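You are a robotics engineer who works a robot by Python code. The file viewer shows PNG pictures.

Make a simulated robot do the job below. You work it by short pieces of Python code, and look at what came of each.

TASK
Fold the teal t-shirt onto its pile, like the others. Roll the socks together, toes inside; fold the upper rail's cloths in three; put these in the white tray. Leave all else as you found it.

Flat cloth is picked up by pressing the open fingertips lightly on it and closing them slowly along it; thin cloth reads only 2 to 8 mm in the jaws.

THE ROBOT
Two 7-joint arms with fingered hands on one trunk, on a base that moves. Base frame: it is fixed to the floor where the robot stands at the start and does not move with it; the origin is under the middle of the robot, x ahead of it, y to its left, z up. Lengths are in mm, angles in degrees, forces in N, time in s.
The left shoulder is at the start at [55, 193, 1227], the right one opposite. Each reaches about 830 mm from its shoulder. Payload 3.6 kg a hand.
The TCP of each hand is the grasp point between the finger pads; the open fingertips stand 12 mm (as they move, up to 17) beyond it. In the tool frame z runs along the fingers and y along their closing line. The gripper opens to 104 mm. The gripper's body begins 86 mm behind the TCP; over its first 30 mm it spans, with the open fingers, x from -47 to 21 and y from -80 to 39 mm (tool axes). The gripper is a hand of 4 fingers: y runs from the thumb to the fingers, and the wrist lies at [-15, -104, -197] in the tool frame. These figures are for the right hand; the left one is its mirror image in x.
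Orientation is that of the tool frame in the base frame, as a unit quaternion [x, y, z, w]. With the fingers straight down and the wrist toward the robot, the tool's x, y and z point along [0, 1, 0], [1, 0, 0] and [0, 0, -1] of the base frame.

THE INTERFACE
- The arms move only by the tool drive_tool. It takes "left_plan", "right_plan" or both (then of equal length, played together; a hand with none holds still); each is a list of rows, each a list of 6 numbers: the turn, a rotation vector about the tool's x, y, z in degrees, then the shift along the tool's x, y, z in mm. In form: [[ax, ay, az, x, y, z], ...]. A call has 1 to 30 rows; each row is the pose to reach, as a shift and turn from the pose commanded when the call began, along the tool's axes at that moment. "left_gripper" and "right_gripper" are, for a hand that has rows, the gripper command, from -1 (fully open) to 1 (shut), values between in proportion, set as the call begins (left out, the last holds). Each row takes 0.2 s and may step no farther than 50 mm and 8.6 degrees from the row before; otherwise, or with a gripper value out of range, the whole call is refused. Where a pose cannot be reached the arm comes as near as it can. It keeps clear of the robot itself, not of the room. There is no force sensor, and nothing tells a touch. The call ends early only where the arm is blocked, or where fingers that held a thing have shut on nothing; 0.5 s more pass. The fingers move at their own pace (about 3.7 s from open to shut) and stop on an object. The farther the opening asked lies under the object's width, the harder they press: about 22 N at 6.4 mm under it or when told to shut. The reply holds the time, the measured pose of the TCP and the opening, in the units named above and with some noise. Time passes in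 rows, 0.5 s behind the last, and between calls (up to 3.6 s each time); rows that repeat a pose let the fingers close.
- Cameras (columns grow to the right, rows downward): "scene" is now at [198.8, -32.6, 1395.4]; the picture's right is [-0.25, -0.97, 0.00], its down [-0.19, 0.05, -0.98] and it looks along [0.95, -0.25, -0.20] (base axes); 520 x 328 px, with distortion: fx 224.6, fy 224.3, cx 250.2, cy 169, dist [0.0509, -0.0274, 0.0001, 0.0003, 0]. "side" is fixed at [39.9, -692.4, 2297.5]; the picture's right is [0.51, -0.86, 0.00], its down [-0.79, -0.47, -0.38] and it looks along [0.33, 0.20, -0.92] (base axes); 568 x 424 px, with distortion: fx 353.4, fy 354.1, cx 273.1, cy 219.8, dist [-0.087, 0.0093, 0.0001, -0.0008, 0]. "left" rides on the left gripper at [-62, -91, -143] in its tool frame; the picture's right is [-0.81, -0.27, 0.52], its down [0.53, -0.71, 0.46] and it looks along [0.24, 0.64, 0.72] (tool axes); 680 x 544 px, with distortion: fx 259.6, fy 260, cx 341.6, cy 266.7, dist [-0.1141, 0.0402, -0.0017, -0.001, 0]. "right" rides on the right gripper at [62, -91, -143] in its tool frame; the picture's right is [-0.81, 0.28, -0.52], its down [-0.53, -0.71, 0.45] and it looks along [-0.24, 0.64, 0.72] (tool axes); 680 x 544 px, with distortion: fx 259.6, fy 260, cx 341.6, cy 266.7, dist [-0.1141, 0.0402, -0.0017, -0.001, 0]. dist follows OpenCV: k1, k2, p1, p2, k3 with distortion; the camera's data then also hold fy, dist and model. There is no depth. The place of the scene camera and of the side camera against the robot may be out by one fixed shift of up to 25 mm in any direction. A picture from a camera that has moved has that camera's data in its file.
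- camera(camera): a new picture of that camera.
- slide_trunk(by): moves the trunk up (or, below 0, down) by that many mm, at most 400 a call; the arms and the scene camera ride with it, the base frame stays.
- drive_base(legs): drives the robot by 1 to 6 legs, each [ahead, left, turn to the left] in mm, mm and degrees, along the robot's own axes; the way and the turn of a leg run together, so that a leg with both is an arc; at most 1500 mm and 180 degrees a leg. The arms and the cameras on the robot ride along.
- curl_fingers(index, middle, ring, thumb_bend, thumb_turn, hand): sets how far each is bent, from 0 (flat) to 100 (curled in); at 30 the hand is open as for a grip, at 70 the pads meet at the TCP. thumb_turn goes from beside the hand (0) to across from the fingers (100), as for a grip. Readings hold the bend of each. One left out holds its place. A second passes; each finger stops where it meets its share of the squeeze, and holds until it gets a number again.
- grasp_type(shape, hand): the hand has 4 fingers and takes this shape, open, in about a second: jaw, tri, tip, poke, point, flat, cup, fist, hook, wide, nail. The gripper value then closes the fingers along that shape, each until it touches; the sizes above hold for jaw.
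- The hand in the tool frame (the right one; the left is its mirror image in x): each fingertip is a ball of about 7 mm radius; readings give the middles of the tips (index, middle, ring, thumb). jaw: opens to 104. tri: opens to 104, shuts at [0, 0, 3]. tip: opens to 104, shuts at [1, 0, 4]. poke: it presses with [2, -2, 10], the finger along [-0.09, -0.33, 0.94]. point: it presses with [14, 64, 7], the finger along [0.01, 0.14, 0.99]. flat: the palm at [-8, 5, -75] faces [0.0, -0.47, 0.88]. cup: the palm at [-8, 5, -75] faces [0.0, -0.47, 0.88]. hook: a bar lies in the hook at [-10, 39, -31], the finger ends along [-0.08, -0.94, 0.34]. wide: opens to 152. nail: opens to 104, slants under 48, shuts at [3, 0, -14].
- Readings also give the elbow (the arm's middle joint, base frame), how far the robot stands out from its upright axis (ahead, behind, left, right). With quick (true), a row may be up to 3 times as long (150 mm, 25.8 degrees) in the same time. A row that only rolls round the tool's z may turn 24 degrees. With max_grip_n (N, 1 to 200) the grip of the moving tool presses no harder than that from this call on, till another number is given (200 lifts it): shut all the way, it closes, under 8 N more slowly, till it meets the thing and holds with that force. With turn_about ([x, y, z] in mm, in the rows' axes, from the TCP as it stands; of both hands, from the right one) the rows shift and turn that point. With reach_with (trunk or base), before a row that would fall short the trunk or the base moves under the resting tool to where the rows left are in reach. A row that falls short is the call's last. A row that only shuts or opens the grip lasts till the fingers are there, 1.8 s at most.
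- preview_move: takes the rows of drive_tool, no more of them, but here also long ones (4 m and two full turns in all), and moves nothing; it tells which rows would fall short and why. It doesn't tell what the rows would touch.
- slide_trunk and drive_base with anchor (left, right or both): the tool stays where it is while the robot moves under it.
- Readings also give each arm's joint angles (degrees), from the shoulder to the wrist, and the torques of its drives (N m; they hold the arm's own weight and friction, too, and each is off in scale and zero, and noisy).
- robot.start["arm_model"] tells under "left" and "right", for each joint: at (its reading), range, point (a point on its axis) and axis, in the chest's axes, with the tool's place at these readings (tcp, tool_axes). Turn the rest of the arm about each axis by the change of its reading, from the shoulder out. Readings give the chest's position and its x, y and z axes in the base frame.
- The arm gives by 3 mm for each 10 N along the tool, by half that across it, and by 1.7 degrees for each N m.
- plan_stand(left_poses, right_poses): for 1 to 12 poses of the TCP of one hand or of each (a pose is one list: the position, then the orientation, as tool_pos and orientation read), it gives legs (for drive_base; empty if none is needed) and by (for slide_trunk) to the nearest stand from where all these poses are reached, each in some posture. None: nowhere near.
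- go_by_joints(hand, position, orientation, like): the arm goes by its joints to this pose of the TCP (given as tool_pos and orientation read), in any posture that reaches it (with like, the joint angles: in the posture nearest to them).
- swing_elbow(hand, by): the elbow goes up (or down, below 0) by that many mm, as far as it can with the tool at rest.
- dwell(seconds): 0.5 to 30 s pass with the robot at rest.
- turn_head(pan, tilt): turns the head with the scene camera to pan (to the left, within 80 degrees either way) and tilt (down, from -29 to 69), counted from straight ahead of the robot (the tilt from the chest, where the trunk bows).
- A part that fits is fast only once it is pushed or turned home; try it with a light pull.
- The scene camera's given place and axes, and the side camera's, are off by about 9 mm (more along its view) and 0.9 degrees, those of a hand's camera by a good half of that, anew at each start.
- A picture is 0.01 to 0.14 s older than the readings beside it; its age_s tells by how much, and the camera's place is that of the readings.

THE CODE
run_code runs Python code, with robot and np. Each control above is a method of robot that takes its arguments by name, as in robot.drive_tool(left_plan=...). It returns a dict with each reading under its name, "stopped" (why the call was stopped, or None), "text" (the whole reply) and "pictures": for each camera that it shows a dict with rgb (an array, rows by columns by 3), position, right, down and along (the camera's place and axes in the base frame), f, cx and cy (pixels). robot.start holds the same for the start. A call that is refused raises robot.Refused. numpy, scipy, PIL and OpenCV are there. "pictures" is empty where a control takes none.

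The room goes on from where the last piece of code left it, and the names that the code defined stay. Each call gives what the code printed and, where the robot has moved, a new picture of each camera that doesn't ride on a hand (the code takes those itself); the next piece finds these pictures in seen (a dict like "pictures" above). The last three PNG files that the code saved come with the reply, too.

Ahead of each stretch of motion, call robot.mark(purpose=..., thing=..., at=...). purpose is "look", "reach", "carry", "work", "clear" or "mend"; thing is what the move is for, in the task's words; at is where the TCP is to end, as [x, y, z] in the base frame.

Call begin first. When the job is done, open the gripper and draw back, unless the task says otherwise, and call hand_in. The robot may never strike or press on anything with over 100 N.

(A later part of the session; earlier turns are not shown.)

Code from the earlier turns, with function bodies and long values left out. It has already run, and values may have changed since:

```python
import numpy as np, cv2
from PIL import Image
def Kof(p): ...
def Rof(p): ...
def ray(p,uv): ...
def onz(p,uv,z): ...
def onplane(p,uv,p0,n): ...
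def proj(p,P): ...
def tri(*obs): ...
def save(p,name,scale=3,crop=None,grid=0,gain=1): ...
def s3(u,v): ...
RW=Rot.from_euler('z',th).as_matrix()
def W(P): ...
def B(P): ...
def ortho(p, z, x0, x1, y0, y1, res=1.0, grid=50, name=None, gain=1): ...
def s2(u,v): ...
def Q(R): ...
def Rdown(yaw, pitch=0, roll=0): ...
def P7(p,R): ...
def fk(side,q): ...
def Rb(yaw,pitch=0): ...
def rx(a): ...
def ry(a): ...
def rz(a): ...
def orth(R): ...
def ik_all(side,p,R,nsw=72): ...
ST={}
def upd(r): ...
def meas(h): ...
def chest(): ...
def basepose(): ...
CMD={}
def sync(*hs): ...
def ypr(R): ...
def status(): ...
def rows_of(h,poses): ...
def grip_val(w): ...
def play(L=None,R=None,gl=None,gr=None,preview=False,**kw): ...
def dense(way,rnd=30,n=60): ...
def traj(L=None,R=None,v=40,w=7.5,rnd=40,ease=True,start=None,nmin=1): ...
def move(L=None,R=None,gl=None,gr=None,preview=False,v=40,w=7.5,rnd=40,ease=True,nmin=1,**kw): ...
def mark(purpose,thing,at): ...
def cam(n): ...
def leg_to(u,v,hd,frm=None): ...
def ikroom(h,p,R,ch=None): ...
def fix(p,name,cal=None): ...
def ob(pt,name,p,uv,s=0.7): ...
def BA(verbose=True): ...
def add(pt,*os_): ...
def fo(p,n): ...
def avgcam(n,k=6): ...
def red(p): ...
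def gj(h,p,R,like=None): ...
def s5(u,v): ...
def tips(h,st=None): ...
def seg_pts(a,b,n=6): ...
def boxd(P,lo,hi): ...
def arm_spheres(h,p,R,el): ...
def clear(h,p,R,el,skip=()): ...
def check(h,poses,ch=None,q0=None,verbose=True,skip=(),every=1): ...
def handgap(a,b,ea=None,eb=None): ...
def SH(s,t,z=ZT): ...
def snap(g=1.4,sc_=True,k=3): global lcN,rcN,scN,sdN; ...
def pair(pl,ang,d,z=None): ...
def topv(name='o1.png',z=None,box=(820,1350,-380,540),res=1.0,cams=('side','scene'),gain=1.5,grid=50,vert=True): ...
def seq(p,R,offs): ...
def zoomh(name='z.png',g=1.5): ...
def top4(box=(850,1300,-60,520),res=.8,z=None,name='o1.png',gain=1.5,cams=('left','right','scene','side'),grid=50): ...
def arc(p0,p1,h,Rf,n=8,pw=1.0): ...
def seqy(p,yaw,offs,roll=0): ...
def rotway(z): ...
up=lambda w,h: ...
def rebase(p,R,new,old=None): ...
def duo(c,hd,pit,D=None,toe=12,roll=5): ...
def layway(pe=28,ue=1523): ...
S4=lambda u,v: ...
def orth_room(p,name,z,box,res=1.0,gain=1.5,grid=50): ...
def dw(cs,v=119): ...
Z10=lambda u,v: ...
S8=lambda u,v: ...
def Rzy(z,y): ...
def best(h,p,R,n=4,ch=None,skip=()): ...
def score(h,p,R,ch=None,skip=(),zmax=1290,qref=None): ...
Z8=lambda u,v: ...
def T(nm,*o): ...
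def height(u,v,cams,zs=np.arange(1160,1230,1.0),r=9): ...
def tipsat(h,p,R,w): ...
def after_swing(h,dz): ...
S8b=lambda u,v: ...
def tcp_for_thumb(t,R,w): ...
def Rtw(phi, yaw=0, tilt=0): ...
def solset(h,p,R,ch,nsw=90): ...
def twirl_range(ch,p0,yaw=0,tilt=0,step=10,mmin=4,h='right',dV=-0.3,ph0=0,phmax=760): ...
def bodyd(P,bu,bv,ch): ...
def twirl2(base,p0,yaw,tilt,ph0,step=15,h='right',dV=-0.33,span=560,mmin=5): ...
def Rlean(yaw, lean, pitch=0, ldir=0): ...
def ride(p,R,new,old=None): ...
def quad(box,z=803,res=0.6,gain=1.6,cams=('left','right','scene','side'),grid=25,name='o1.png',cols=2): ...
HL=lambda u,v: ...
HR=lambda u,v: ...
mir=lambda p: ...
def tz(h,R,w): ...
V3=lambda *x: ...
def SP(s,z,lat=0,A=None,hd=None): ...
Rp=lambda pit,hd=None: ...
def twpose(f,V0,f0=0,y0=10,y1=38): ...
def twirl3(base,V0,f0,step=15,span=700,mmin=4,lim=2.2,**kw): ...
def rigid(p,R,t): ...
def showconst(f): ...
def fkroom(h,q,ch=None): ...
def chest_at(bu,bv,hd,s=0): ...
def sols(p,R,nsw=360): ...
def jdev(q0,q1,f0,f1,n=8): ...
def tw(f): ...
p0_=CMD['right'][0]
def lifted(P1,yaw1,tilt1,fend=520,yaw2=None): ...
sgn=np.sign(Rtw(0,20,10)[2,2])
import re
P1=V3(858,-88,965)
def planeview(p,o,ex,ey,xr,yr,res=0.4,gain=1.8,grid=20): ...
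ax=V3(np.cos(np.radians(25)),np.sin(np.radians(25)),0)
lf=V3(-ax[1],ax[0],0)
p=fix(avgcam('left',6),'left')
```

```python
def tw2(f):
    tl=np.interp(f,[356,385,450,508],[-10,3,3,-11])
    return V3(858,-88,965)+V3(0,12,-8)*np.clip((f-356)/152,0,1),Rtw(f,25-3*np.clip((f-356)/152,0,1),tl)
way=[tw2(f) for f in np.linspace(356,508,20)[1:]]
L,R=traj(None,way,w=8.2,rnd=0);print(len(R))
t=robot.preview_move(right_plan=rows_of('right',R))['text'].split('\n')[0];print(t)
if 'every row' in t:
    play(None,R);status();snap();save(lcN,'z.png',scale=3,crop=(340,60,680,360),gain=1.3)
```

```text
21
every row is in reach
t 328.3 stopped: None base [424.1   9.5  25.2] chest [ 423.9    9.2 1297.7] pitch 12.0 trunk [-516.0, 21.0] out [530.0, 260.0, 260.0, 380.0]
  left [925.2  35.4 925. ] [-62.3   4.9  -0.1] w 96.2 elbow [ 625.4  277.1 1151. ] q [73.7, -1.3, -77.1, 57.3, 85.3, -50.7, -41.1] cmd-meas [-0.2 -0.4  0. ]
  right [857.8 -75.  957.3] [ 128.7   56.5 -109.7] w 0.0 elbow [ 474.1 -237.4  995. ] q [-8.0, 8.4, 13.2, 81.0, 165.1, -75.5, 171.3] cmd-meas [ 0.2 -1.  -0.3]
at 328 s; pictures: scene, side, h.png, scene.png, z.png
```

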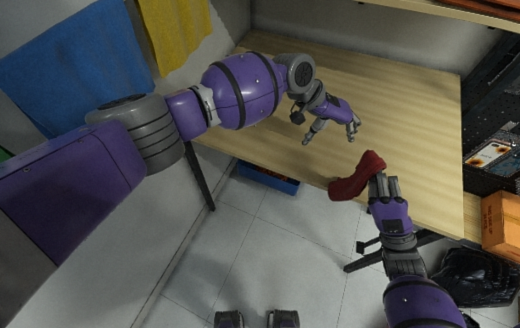

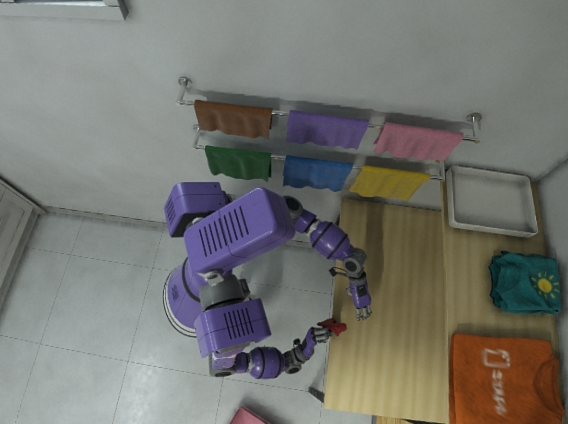

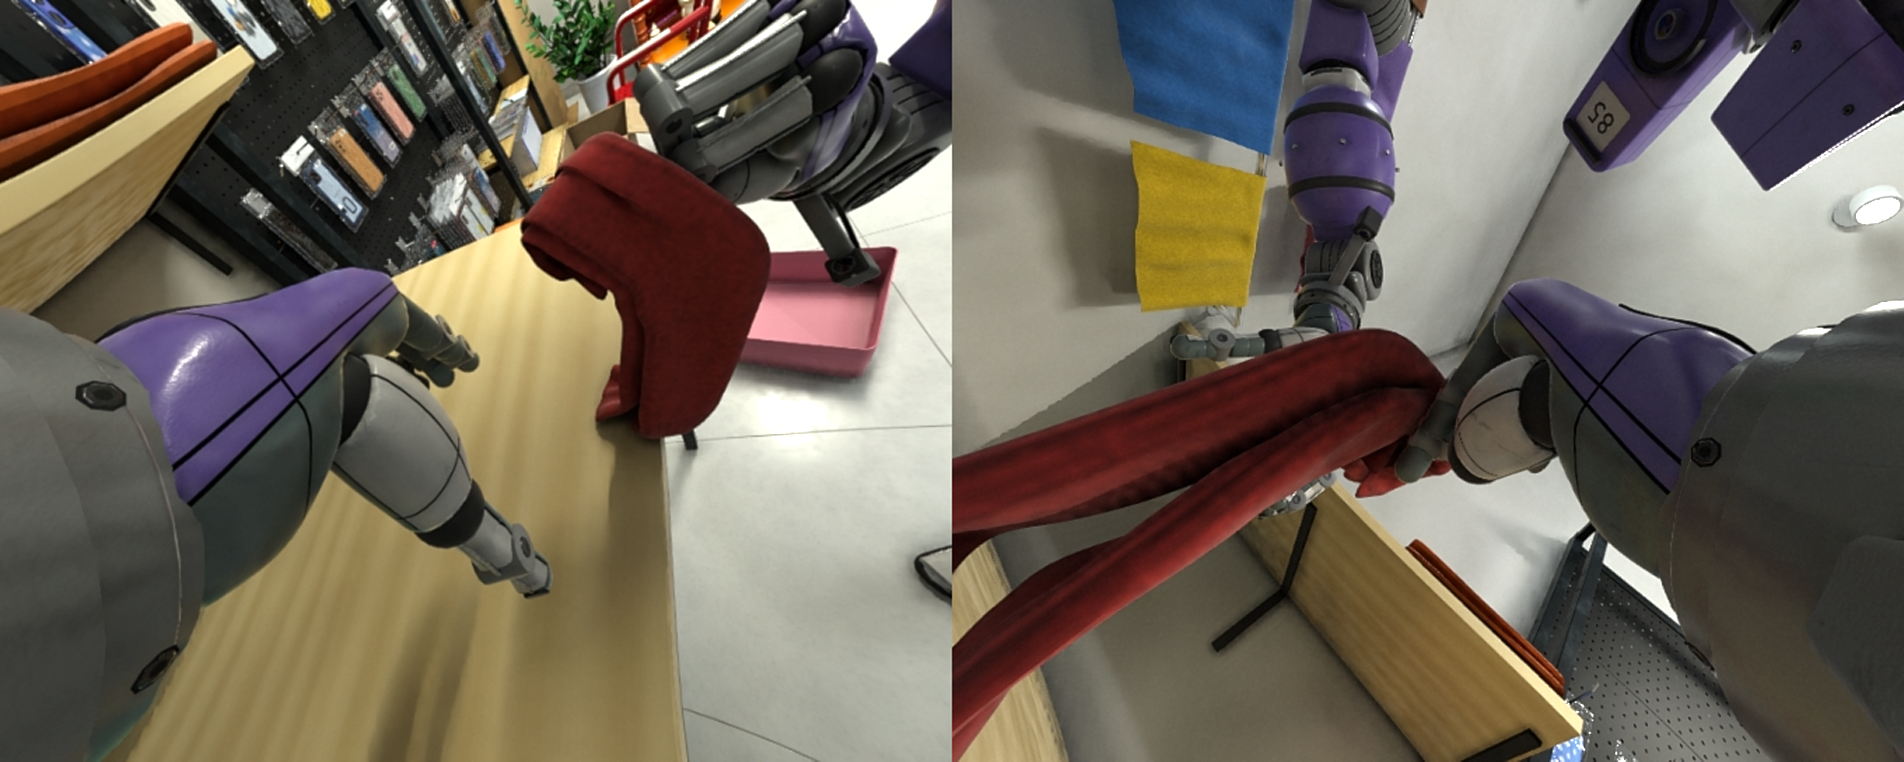

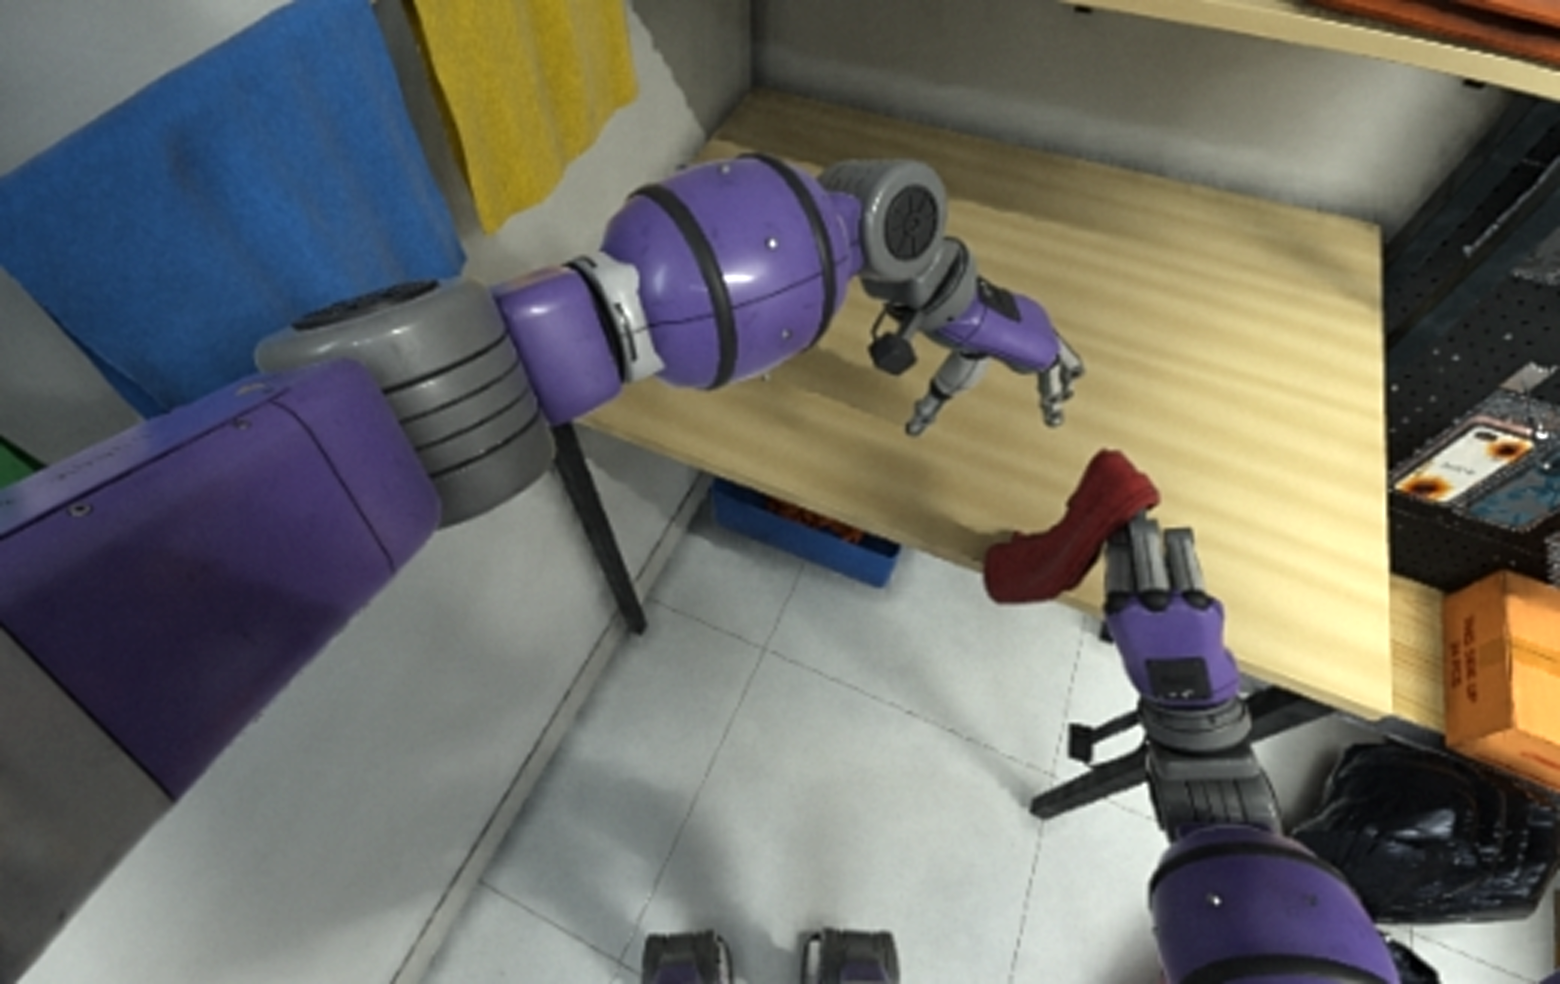

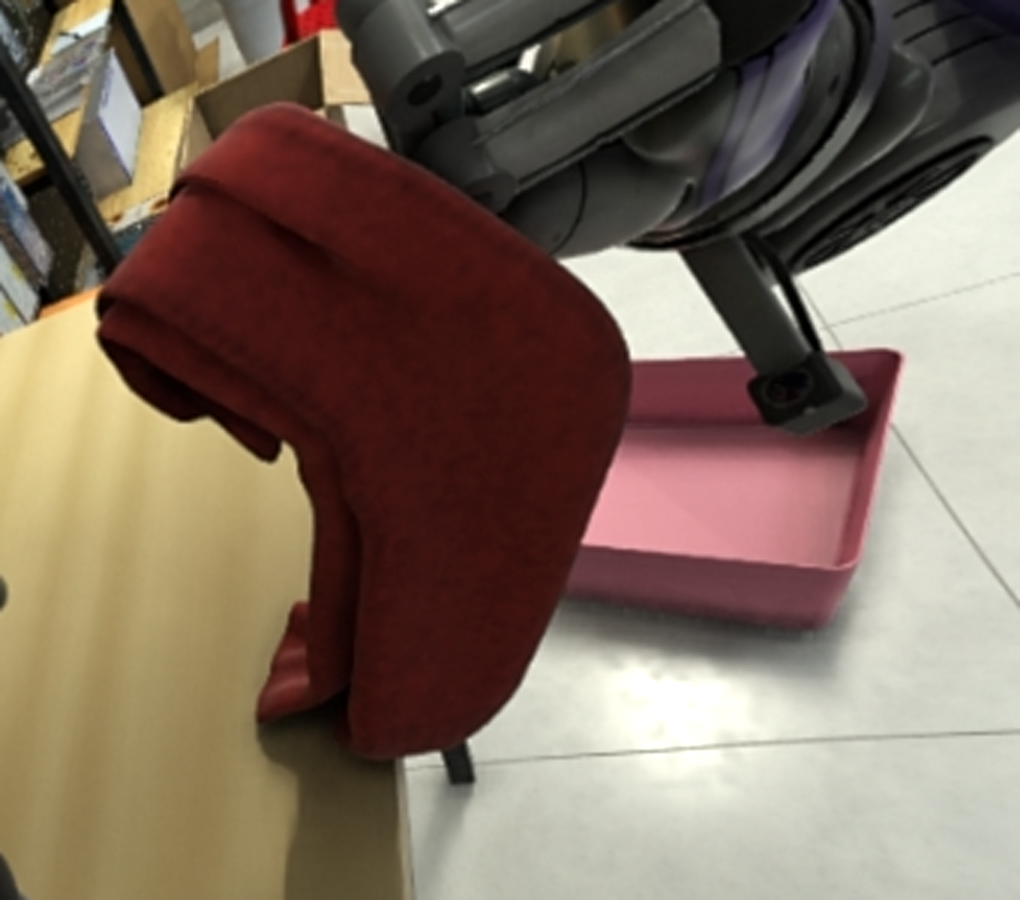

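```python
pr_=avgcam('right',8);ps_=avgcam('scene',8);pd_=avgcam('side',8);pl_=avgcam('left',8)
save(pr_,'z.png',scale=7,crop=(230,220,410,380),gain=2.0)
def zc(p,crop,s,g): 
    im=cv2.resize(np.ascontiguousarray(p['rgb'][crop[1]:crop[3],crop[0]:crop[2]]),None,fx=s,fy=s,interpolation=cv2.INTER_CUBIC);return np.clip(im.astype(float)*g,0,255).astype(np.uint8)
Image.fromarray(np.hstack([zc(ps_,(320,135,410,215),11,2.2),zc(pd_,(305,305,360,360),16,2.0)])).save('z2.png')
save(pl_,'z3.png',scale=5,crop=(350,80,570,330),gain=2.6)
print(ST['right_fingertips'])
```

```text
[[5.9, -17.7, -6.5], [-9.0, -0.4, -59.3], [-24.9, -3.6, -65.1], [-7.4, 9.3, -2.9]]
at 328 s; pictures: z.png, z2.png, z3.png
```

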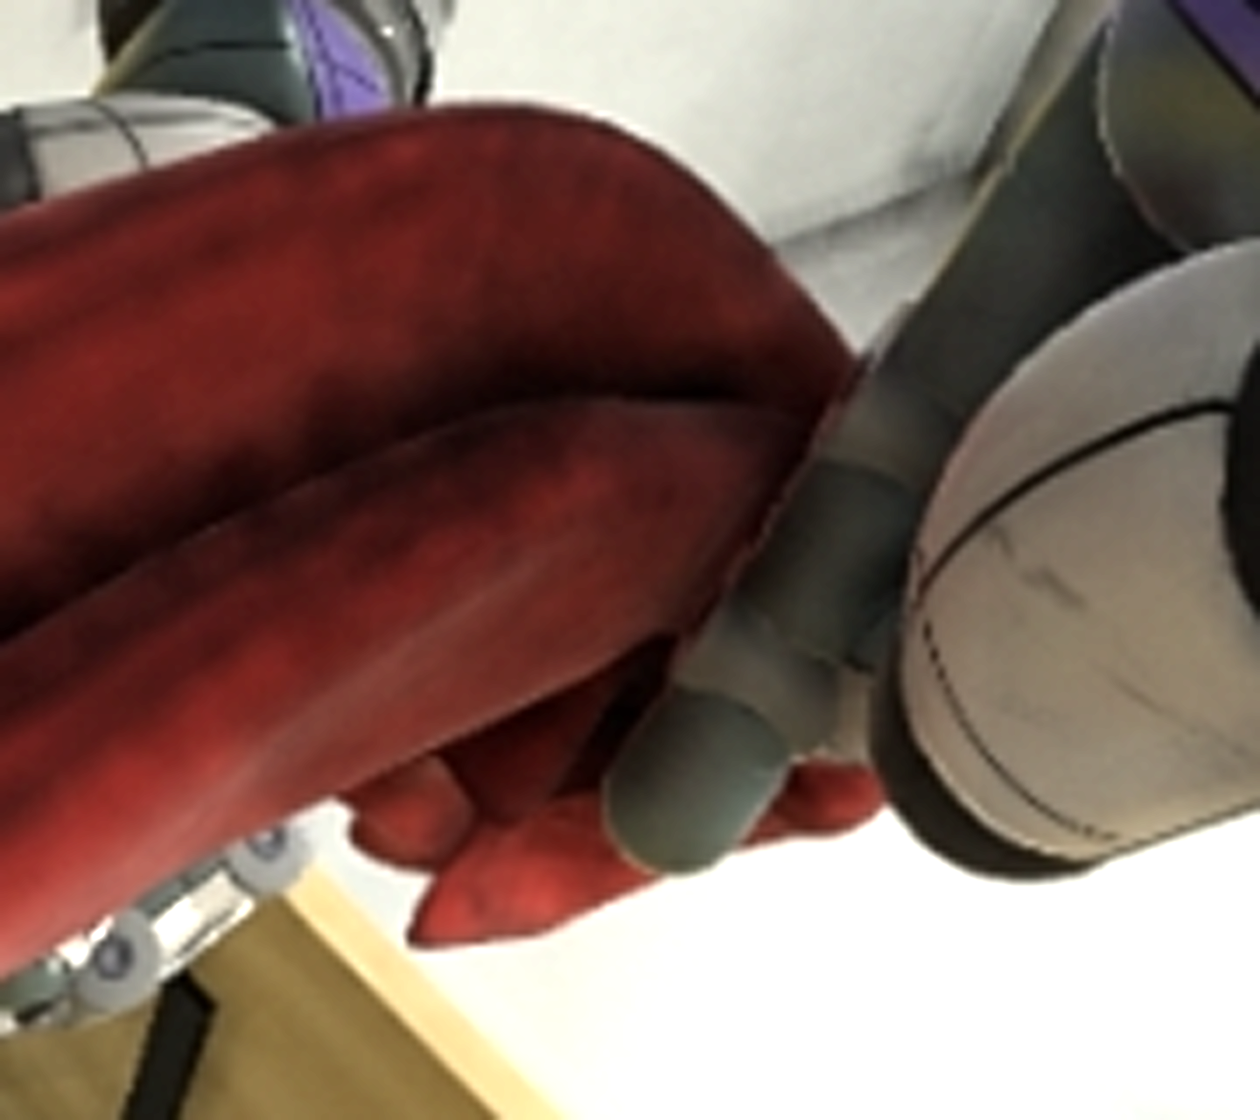

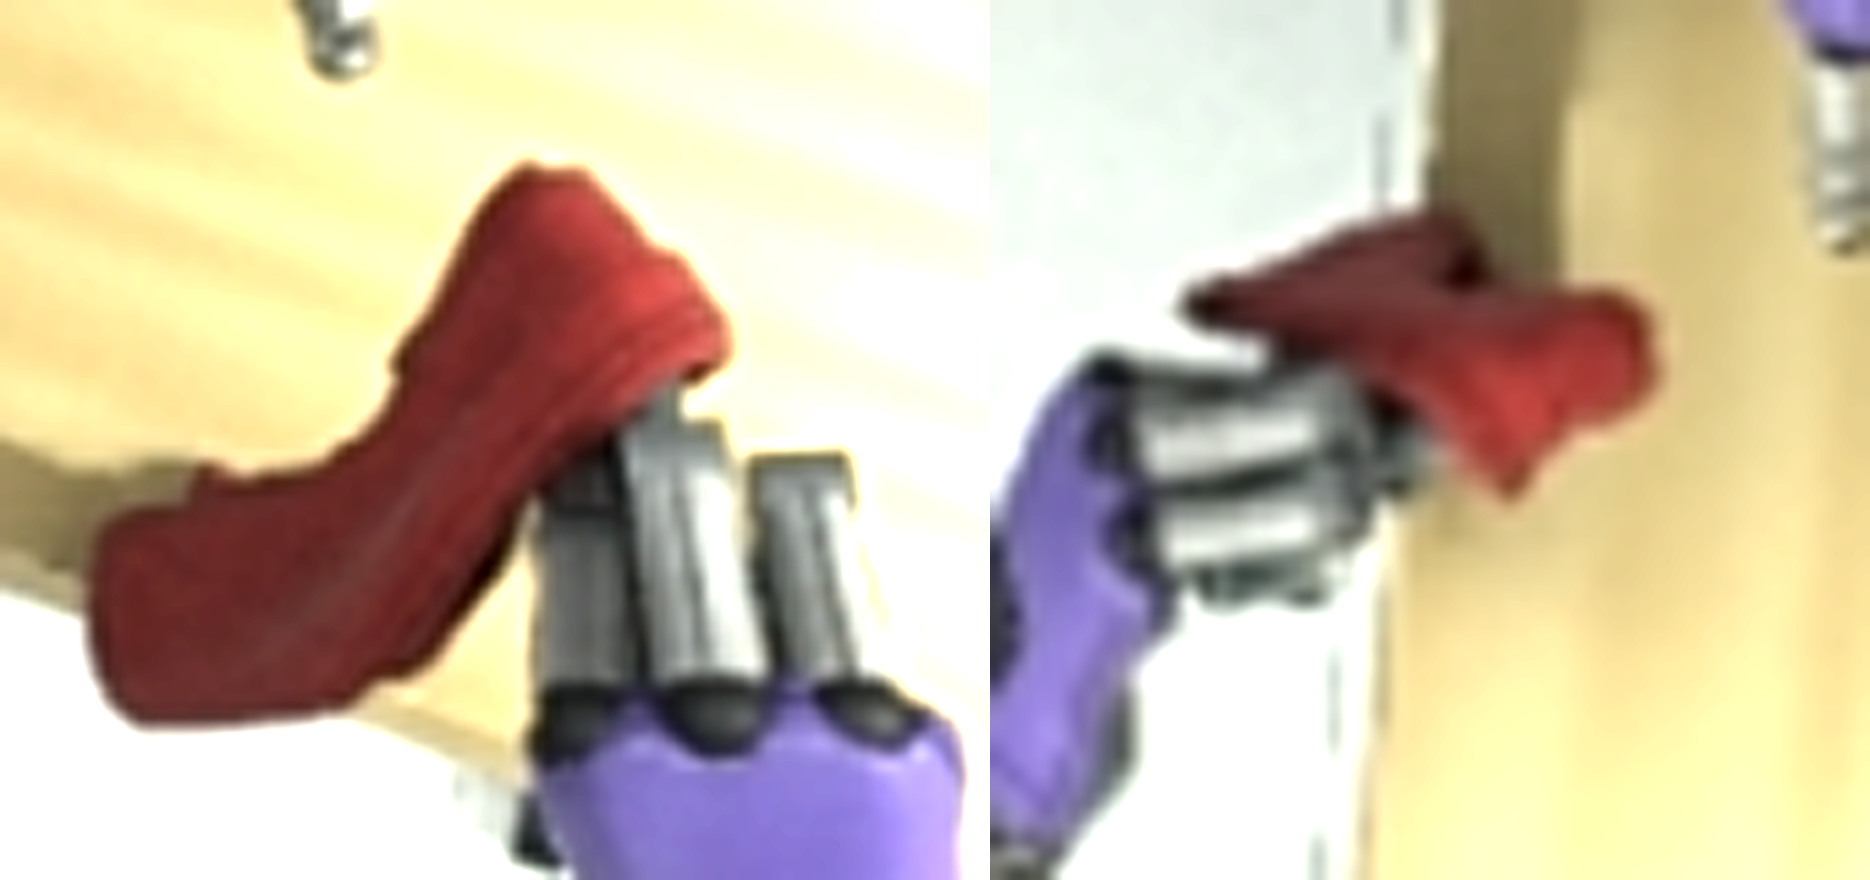

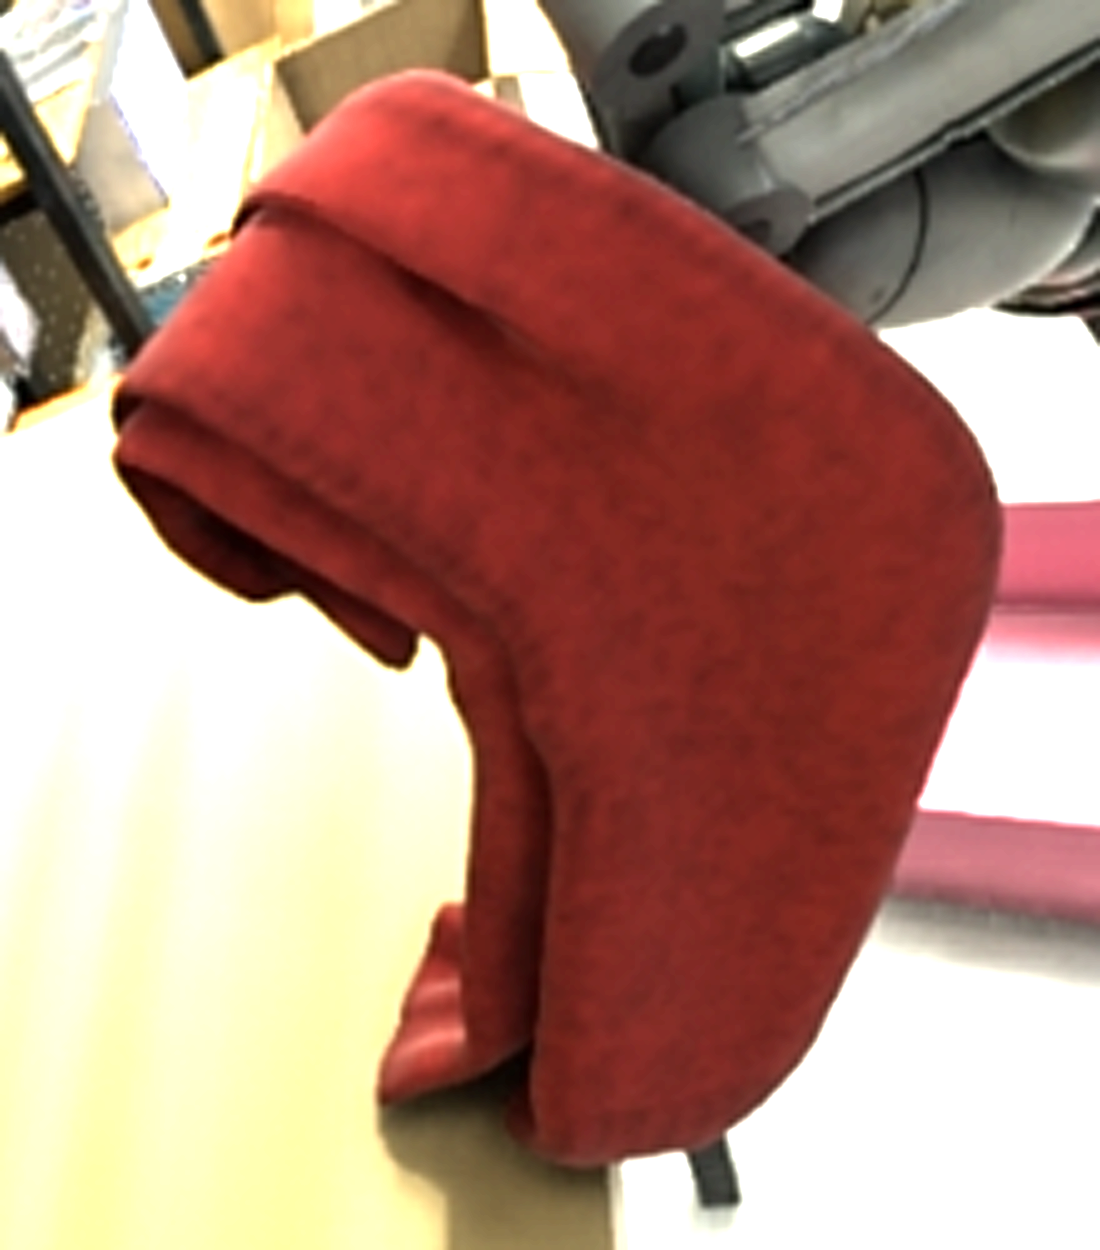

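```python
pR,RR=meas('right')
print('tips',[ (pR+RR@np.array(t)).round() for t in ST['right_fingertips']],RR[:,2],RR[:,1])
fl,fr,fs,fd=fix(pl_,'left'),fix(pr_,'right'),fix(ps_,'scene'),fix(pd_,'side')
zl=lambda u,v:(350+u/5-.5,80+v/5-.5); zr=lambda u,v:(230+u/7-.5,220+v/7-.5); zs=lambda u,v:(320+u/11-.5,135+v/11-.5); zd=lambda u,v:(305+(u-990)/16-.5,305+v/16-.5)
ax=V3(np.cos(np.radians(22)),np.sin(np.radians(22)),0);lf=V3(-ax[1],ax[0],0)
def AXc(P): d=P-pR;return np.array([d@ax,d@lf,d[2]])
def TT(nm,*o):
    X,e=tri(*o);print(nm,W(X),'axial/left/up',AXc(W(X)),'err',e)
TT('near top',(fl,zl(425,75)),(fs,zs(722,345)),(fd,zd(1510,490)))
TT('far top',(fl,zl(120,410)),(fs,zs(560,172)),(fd,zd(1650,340)))
TT('heel',(fl,zl(1000,530)),(fd,zd(1182,300)))
TT('toe tip',(fl,zl(405,665)),(fr,zr(415,940)))
TT('toe tip b',(fl,zl(405,665)),(fr,zr(355,835)))
Image.fromarray(np.hstack([planeview(fl,pR+22*lf,ax,[0,0,1],(-90,90),(-170,50),res=0.3),planeview(fd,pR+[0,0,5],ax,lf,(-90,90),(-110,110),res=0.3)])).save('z.png')
```

```text
tips [array([857., -80., 938.]), array([ 806., -105.,  951.]), array([ 805., -121.,  955.]), array([854., -78., 968.])] [0.9 0.4 0.2] [-0.3  0.4  0.8]
near top [857.2 -95.1 971.4] axial/left/up [ -8.1 -18.3  14.1] err [8.4 3.  8.4]
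far top [895.1 -59.6 962.7] axial/left/up [40.4  0.4  5.4] err [0.2 0.5 0.6]
heel [794.7 -56.7 901. ] axial/left/up [-51.6  40.6 -56.3] err [0.7 0.7]
toe tip [872.1 -64.4 909.6] axial/left/up [ 17.3   4.5 -47.7] err [9.5 9.5]
toe tip b [871.  -55.5 914.4] axial/left/up [ 19.6  13.2 -42.9] err [6.6 6.6]
at 328 s; pictures: z.png
```

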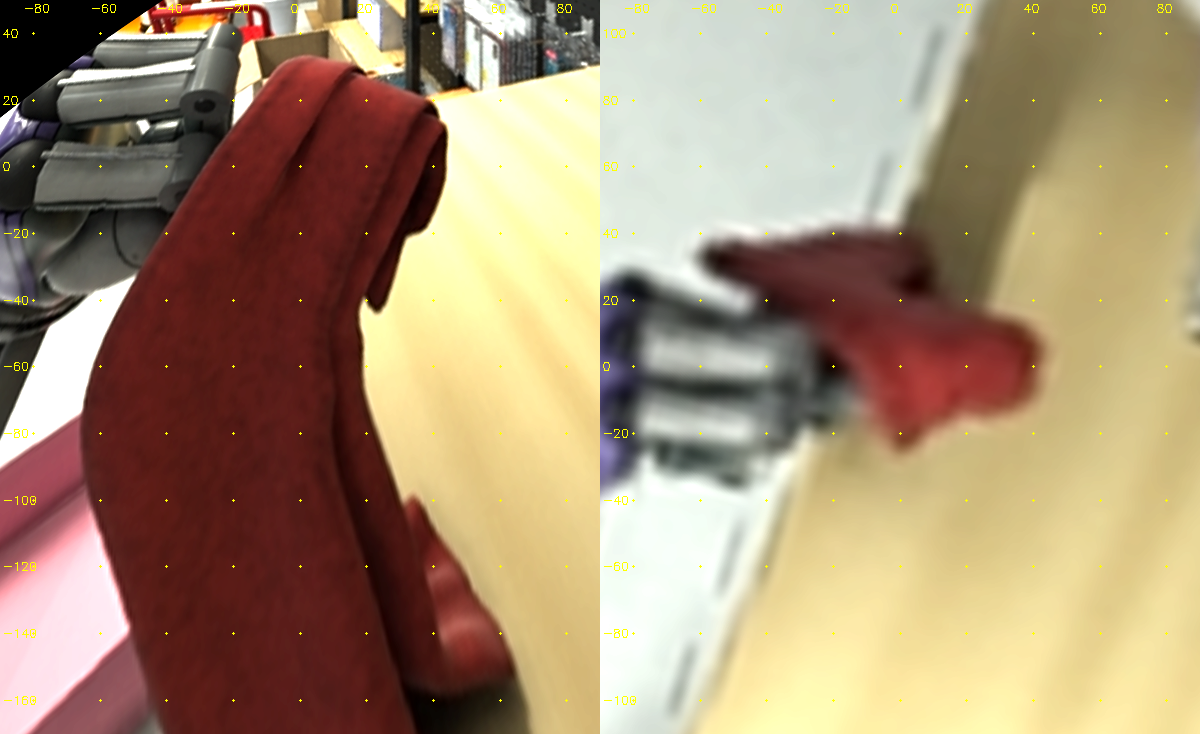

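```python
UP=V3(0,0,1)
def AXP(a,l,h): return pR+a*ax+l*lf+h*UP
def Rleft(lean,pitch,ax=ax):
    lf=V3(-ax[1],ax[0],0)
    z0=-np.sin(np.radians(lean))*ax-np.cos(np.radians(lean))*UP; y0=-lf
    c,s=np.cos(np.radians(pitch)),np.sin(np.radians(pitch))
    z=c*z0+s*y0;y=c*y0-s*z0
    return np.c_[np.cross(y,z),y,z]
RG=Rleft(15,4);G=AXP(21.5,1,-3)-3.5*RG[:,2]
print([AXc(t).round() for t in tipsat('left',G,RG,44)],[AXc(t).round() for t in tipsat('left',G,RG,0)])
way=[(AXP(55,60,45),Rleft(8,5)),(G-52*RG[:,2],RG),(G-25*RG[:,2],RG)]
L,_=traj(way,None,v=[32,25,14],rnd=20)
check('left',L,every=2)
for p,R in L: print([AXc(t).round().tolist() for t in tipsat('left',p,R,60)[::3]],round(handgap((p,R),CMD['right'])))
play(L+[(G,RG)],None,preview=True)
```

```text
[array([ 16., -28.,  -0.]), array([ 32., -28.,  -4.]), array([ 49., -28.,  -4.]), array([21., 31., -4.])] [array([16., -6., -1.]), array([32., -6., -6.]), array([48., -7., -6.]), array([21.,  9., -3.])]
l 0 [919.  29. 938.] [-63.   5.  -1.] d 550 q [ 75.  -1. -77.  60.  86. -52. -39.] el [ 627.  281. 1156.] m 22 clr 107 low 5
l 2 [893.   7. 989.] [-66.   5.  -7.] d 536 q [ 78.  -0. -76.  65.  91. -60. -34.] el [ 634.  286. 1175.] m 23 clr 102 low 5
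l 4 [ 888.  -38. 1006.] [-67.   4. -13.] d 555 q [ 79.  -9. -73.  57.  92. -65. -33.] el [ 648.  243. 1182.] m 14 clr 145 low 5
l 6 [885. -60. 988.] [-67.   4. -15.] d 567 q [ 81. -13. -80.  51. 100. -61. -36.] el [ 654.  224. 1190.] m 10 clr 164 low 5
[[92.0, 36.0, -20.0], [92.0, 112.0, -25.0]] 90
[[75.0, 31.0, 6.0], [77.0, 106.0, -0.0]] 75
[[58.0, 25.0, 32.0], [62.0, 100.0, 26.0]] 64
[[44.0, 8.0, 47.0], [49.0, 83.0, 41.0]] 52
[[36.0, -15.0, 49.0], [41.0, 60.0, 43.0]] 40
[[28.0, -32.0, 44.0], [33.0, 44.0, 38.0]] 29
[[24.0, -34.0, 31.0], [29.0, 41.0, 26.0]] 19
[[23.0, -34.0, 25.0], [27.0, 41.0, 19.0]] 15
every row is in reach
left fingertips at the last pose, as now bent (base frame): [[234.0, -871.0, 959.0], [246.0, -884.0, 956.0], [256.0, -896.0, 955.0], [318.0, -794.0, 952.0]]
at 328 s; pictures: scene, side
```

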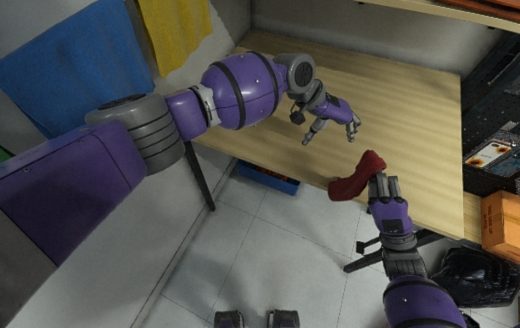

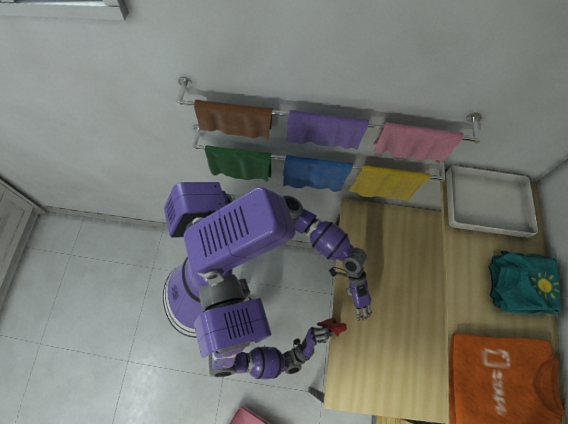

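```python
mark('mend','socks',G)
way=[(AXP(55,60,45),Rleft(8,5)),(G-52*RG[:,2],RG),(G,RG)]
move(way,None,gl=grip_val(52),v=[32,25,14],rnd=20)
status();snap()
Image.fromarray(np.hstack([zc(scN,(320,125,410,215),10,2.0),zc(lcN,(290,250,470,430),5,2.0)])).save('z.png')
```

```text
t 330.9 stopped: None base [424.1   9.5  25.2] chest [ 423.5    9.2 1298.2] pitch 11.9 trunk [-516.0, 21.0] out [510.0, 260.0, 260.0, 380.0]
  left [878.6 -65.3 957.8] [-67.3   4.2 -15.1] w 51.8 elbow [ 650.8  218.8 1182. ] q [79.2, -13.1, -84.8, 48.8, 103.9, -56.8, -39.0] cmd-meas [-0.5 -0.2 -0.1]
  right [858.  -74.9 958.1] [ 128.6   56.4 -109.6] w 0.0 elbow [ 472.5 -233.4  994. ] q [-7.9, 7.5, 14.3, 81.1, 163.7, -75.6, 172.1] cmd-meas [-0.  -1.1 -1.1]
at 331 s; pictures: scene, side, h.png, scene.png, z.png
```

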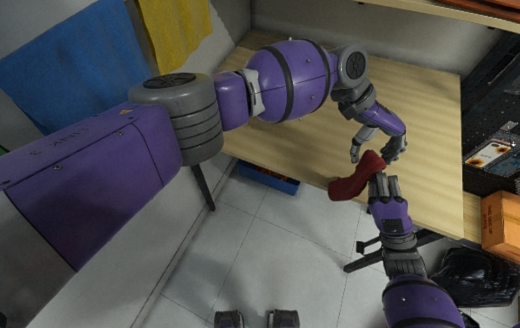

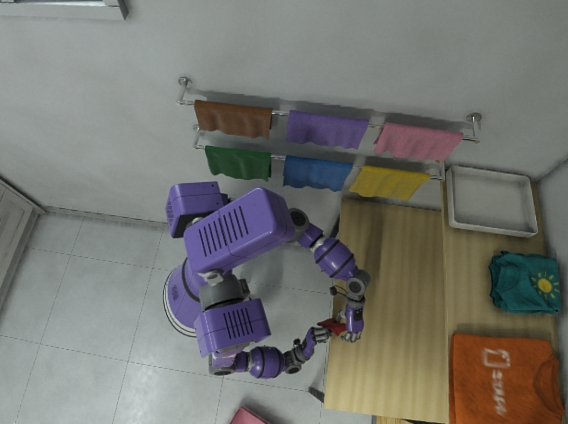

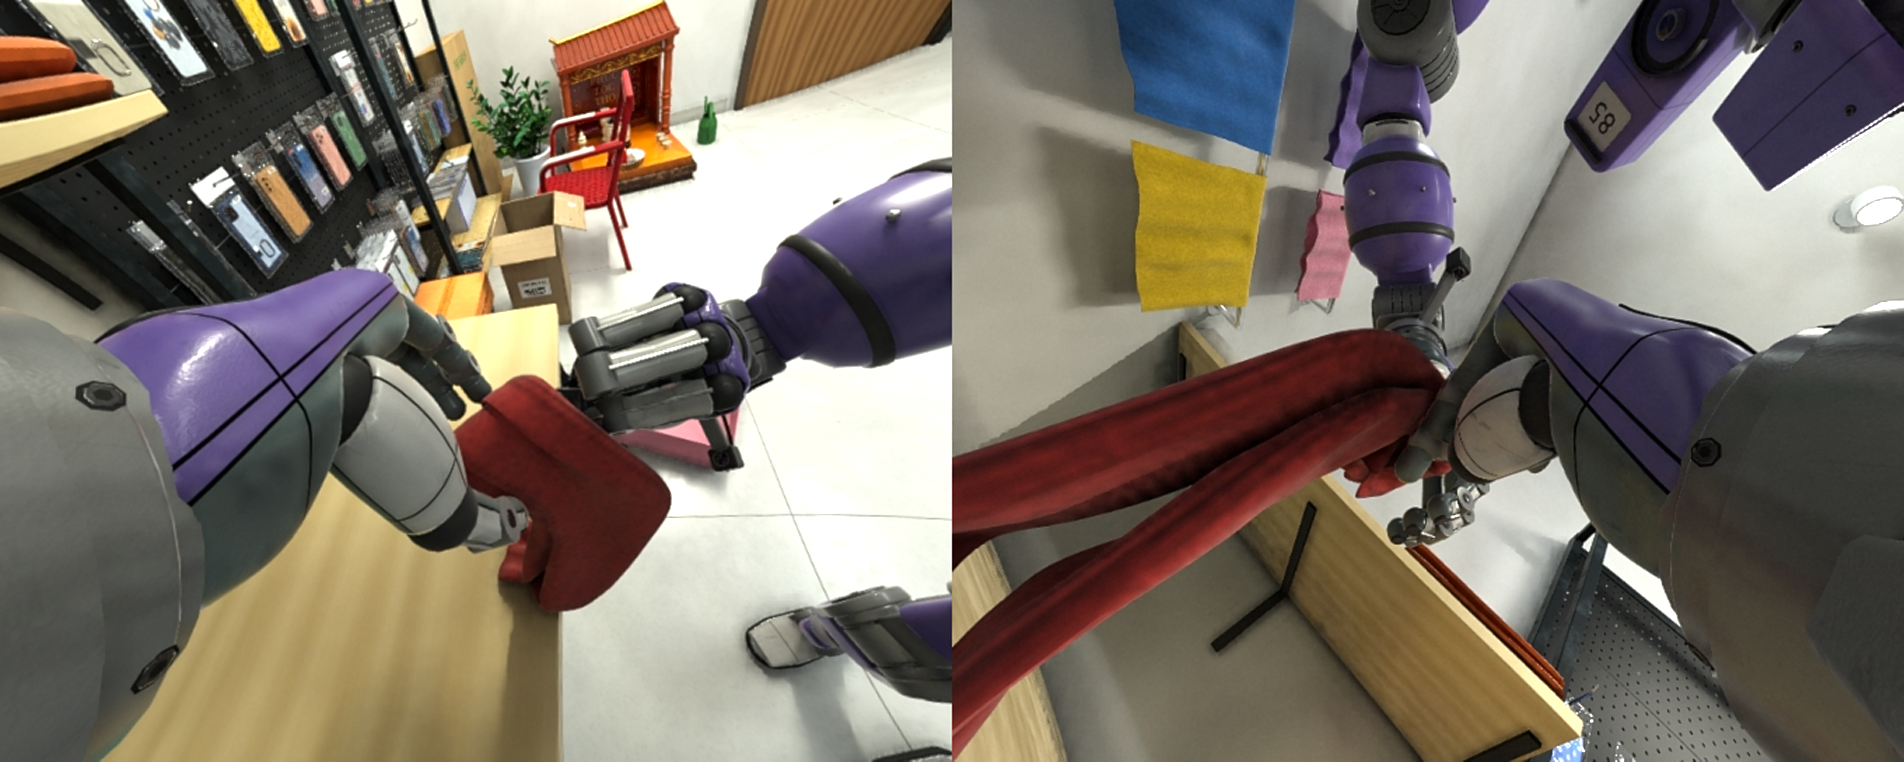

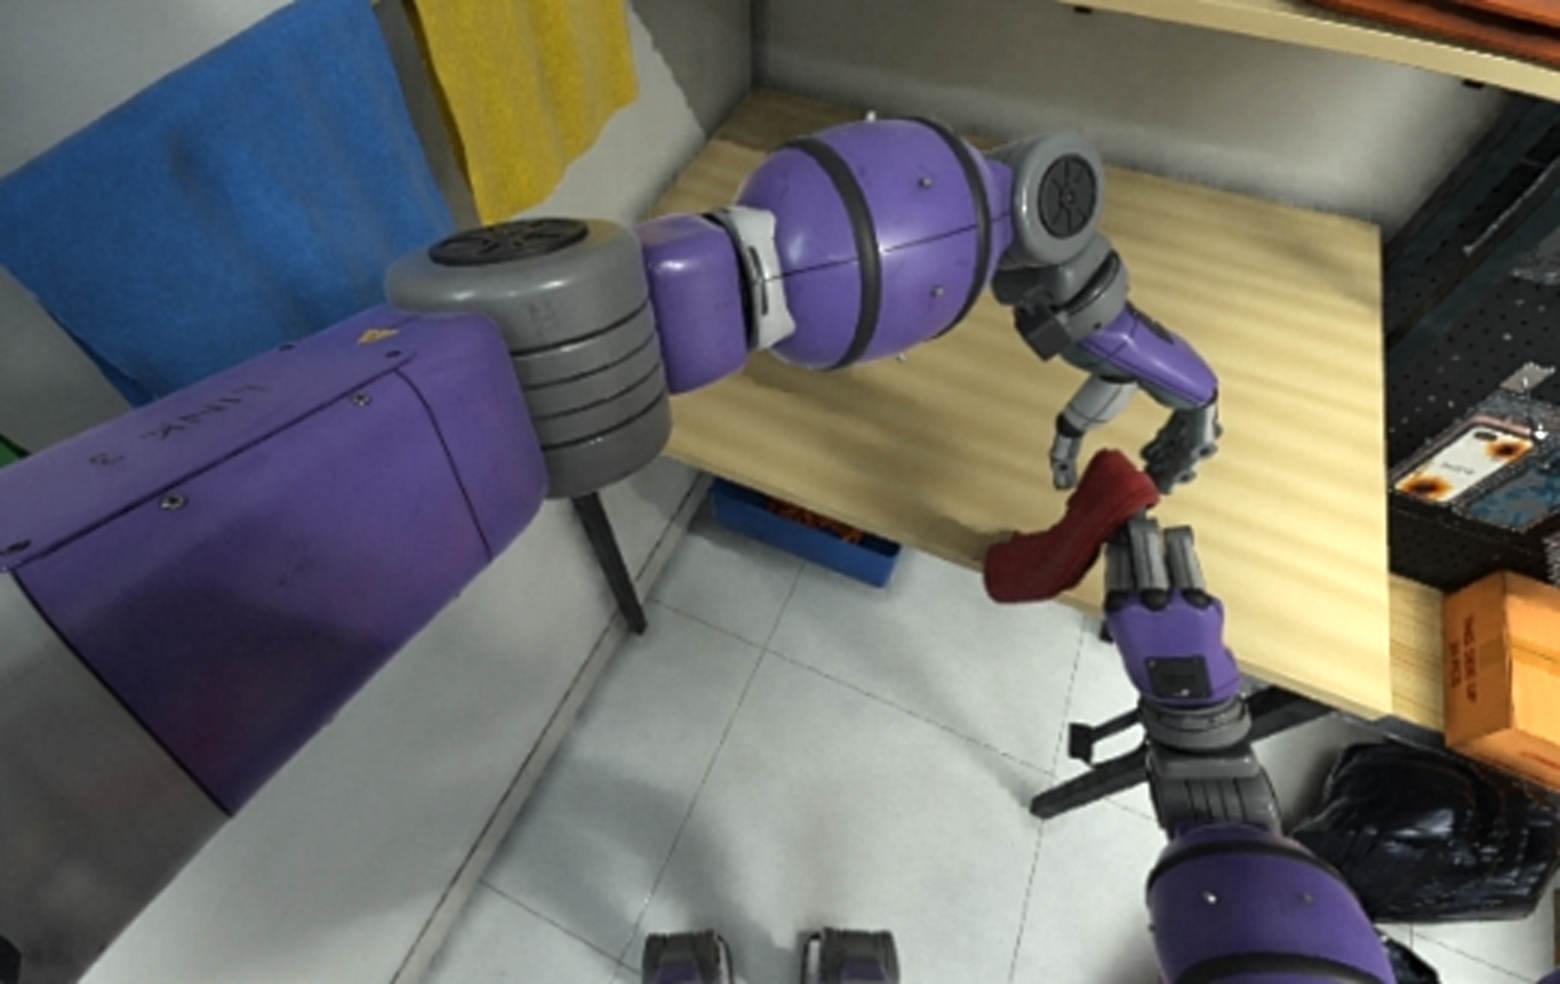

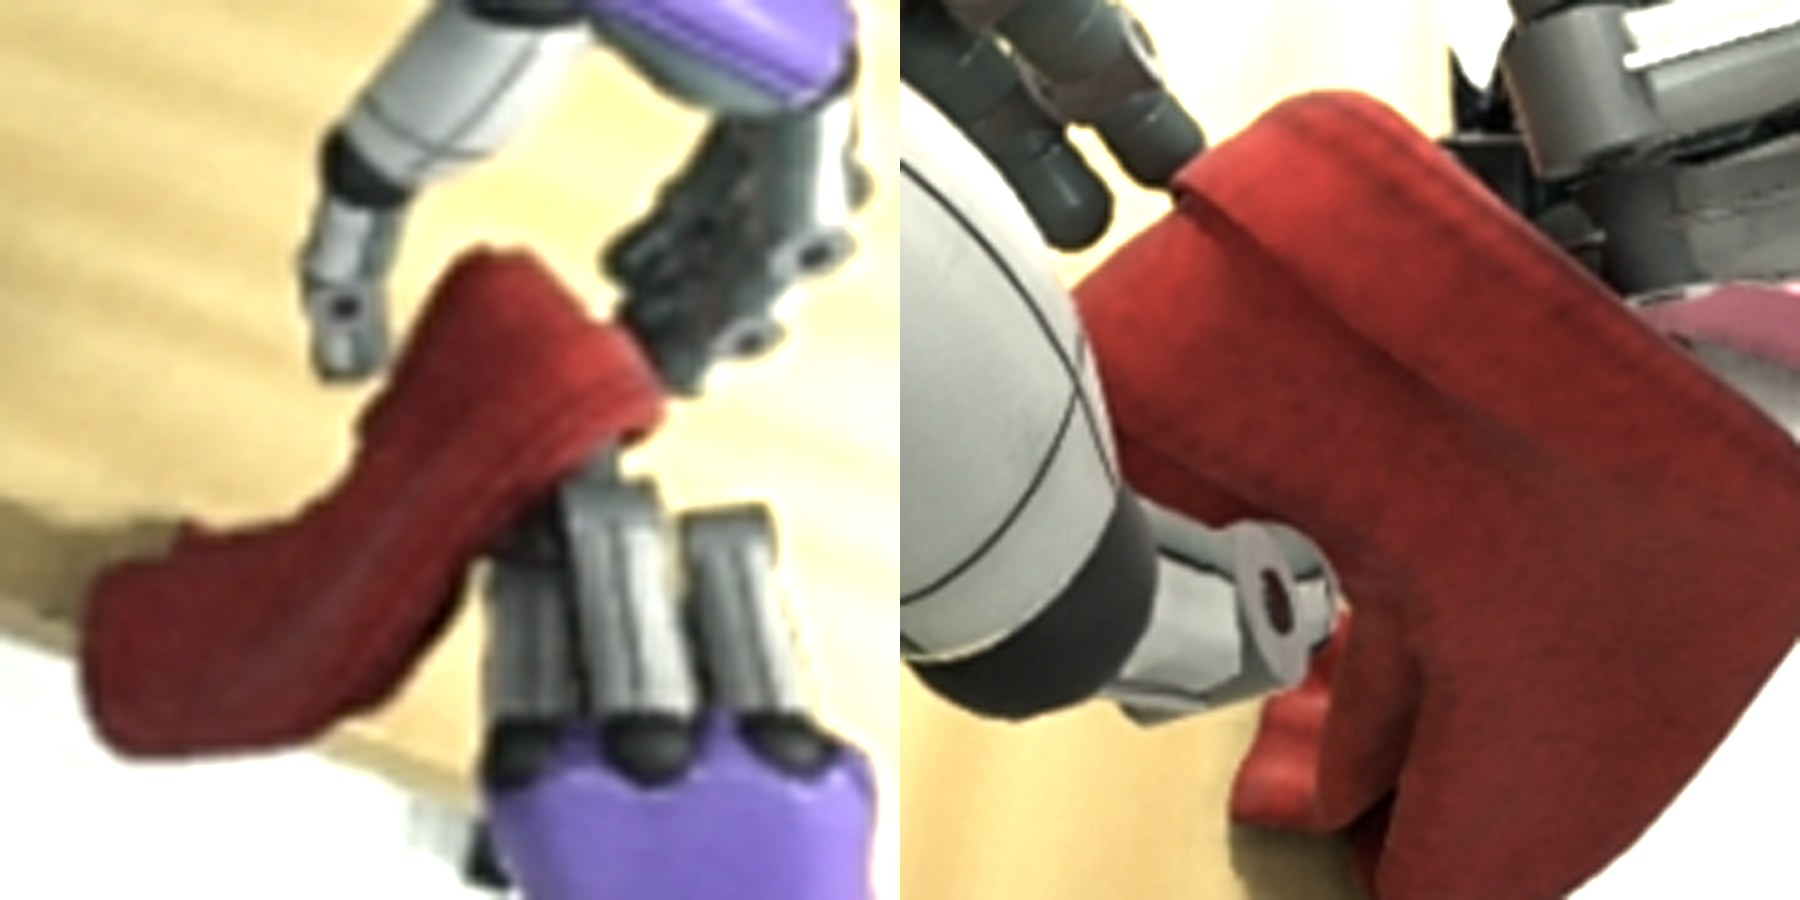

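```python
G2=G+3*RG[:,2]-2*lf
play([((G+G2)/2,RG)]+[(G2,RG)]*8,None,gl=1,max_grip_n=14)
status();snap();print(ST['left_fingertips'],ST['right_fingertips'])
Image.fromarray(np.hstack([zc(scN,(320,125,410,215),10,2.0),zc(lcN,(290,250,470,430),5,2.0)])).save('z.png')
```

```text
t 333.2 stopped: None base [424.1   9.5  25.2] chest [ 423.5    9.2 1298.2] pitch 11.9 trunk [-516.0, 21.0] out [510.0, 260.0, 260.0, 380.0]
  left [878.5 -67.7 955.3] [-67.3   4.2 -15.1] w 0.0 elbow [ 651.   216.6 1181. ] q [78.9, -13.6, -84.8, 48.2, 103.7, -56.7, -39.3] cmd-meas [-0.3 -0.2 -0.5]
  right [858.  -74.9 958. ] [ 128.6   56.4 -109.6] w 0.0 elbow [ 472.5 -233.4  994. ] q [-7.9, 7.5, 14.3, 81.0, 163.7, -75.6, 172.1] cmd-meas [-0.  -1.1 -1. ]
[[-6.8, 3.8, 4.9], [11.1, 1.4, 4.5], [27.2, 1.9, 0.3], [-0.5, -15.2, 4.3]] [[5.9, -17.7, -6.5], [-9.0, -0.4, -59.3], [-24.9, -3.6, -65.1], [-7.4, 9.3, -2.9]]
at 334 s; pictures: scene, side, h.png, scene.png, z.png
```

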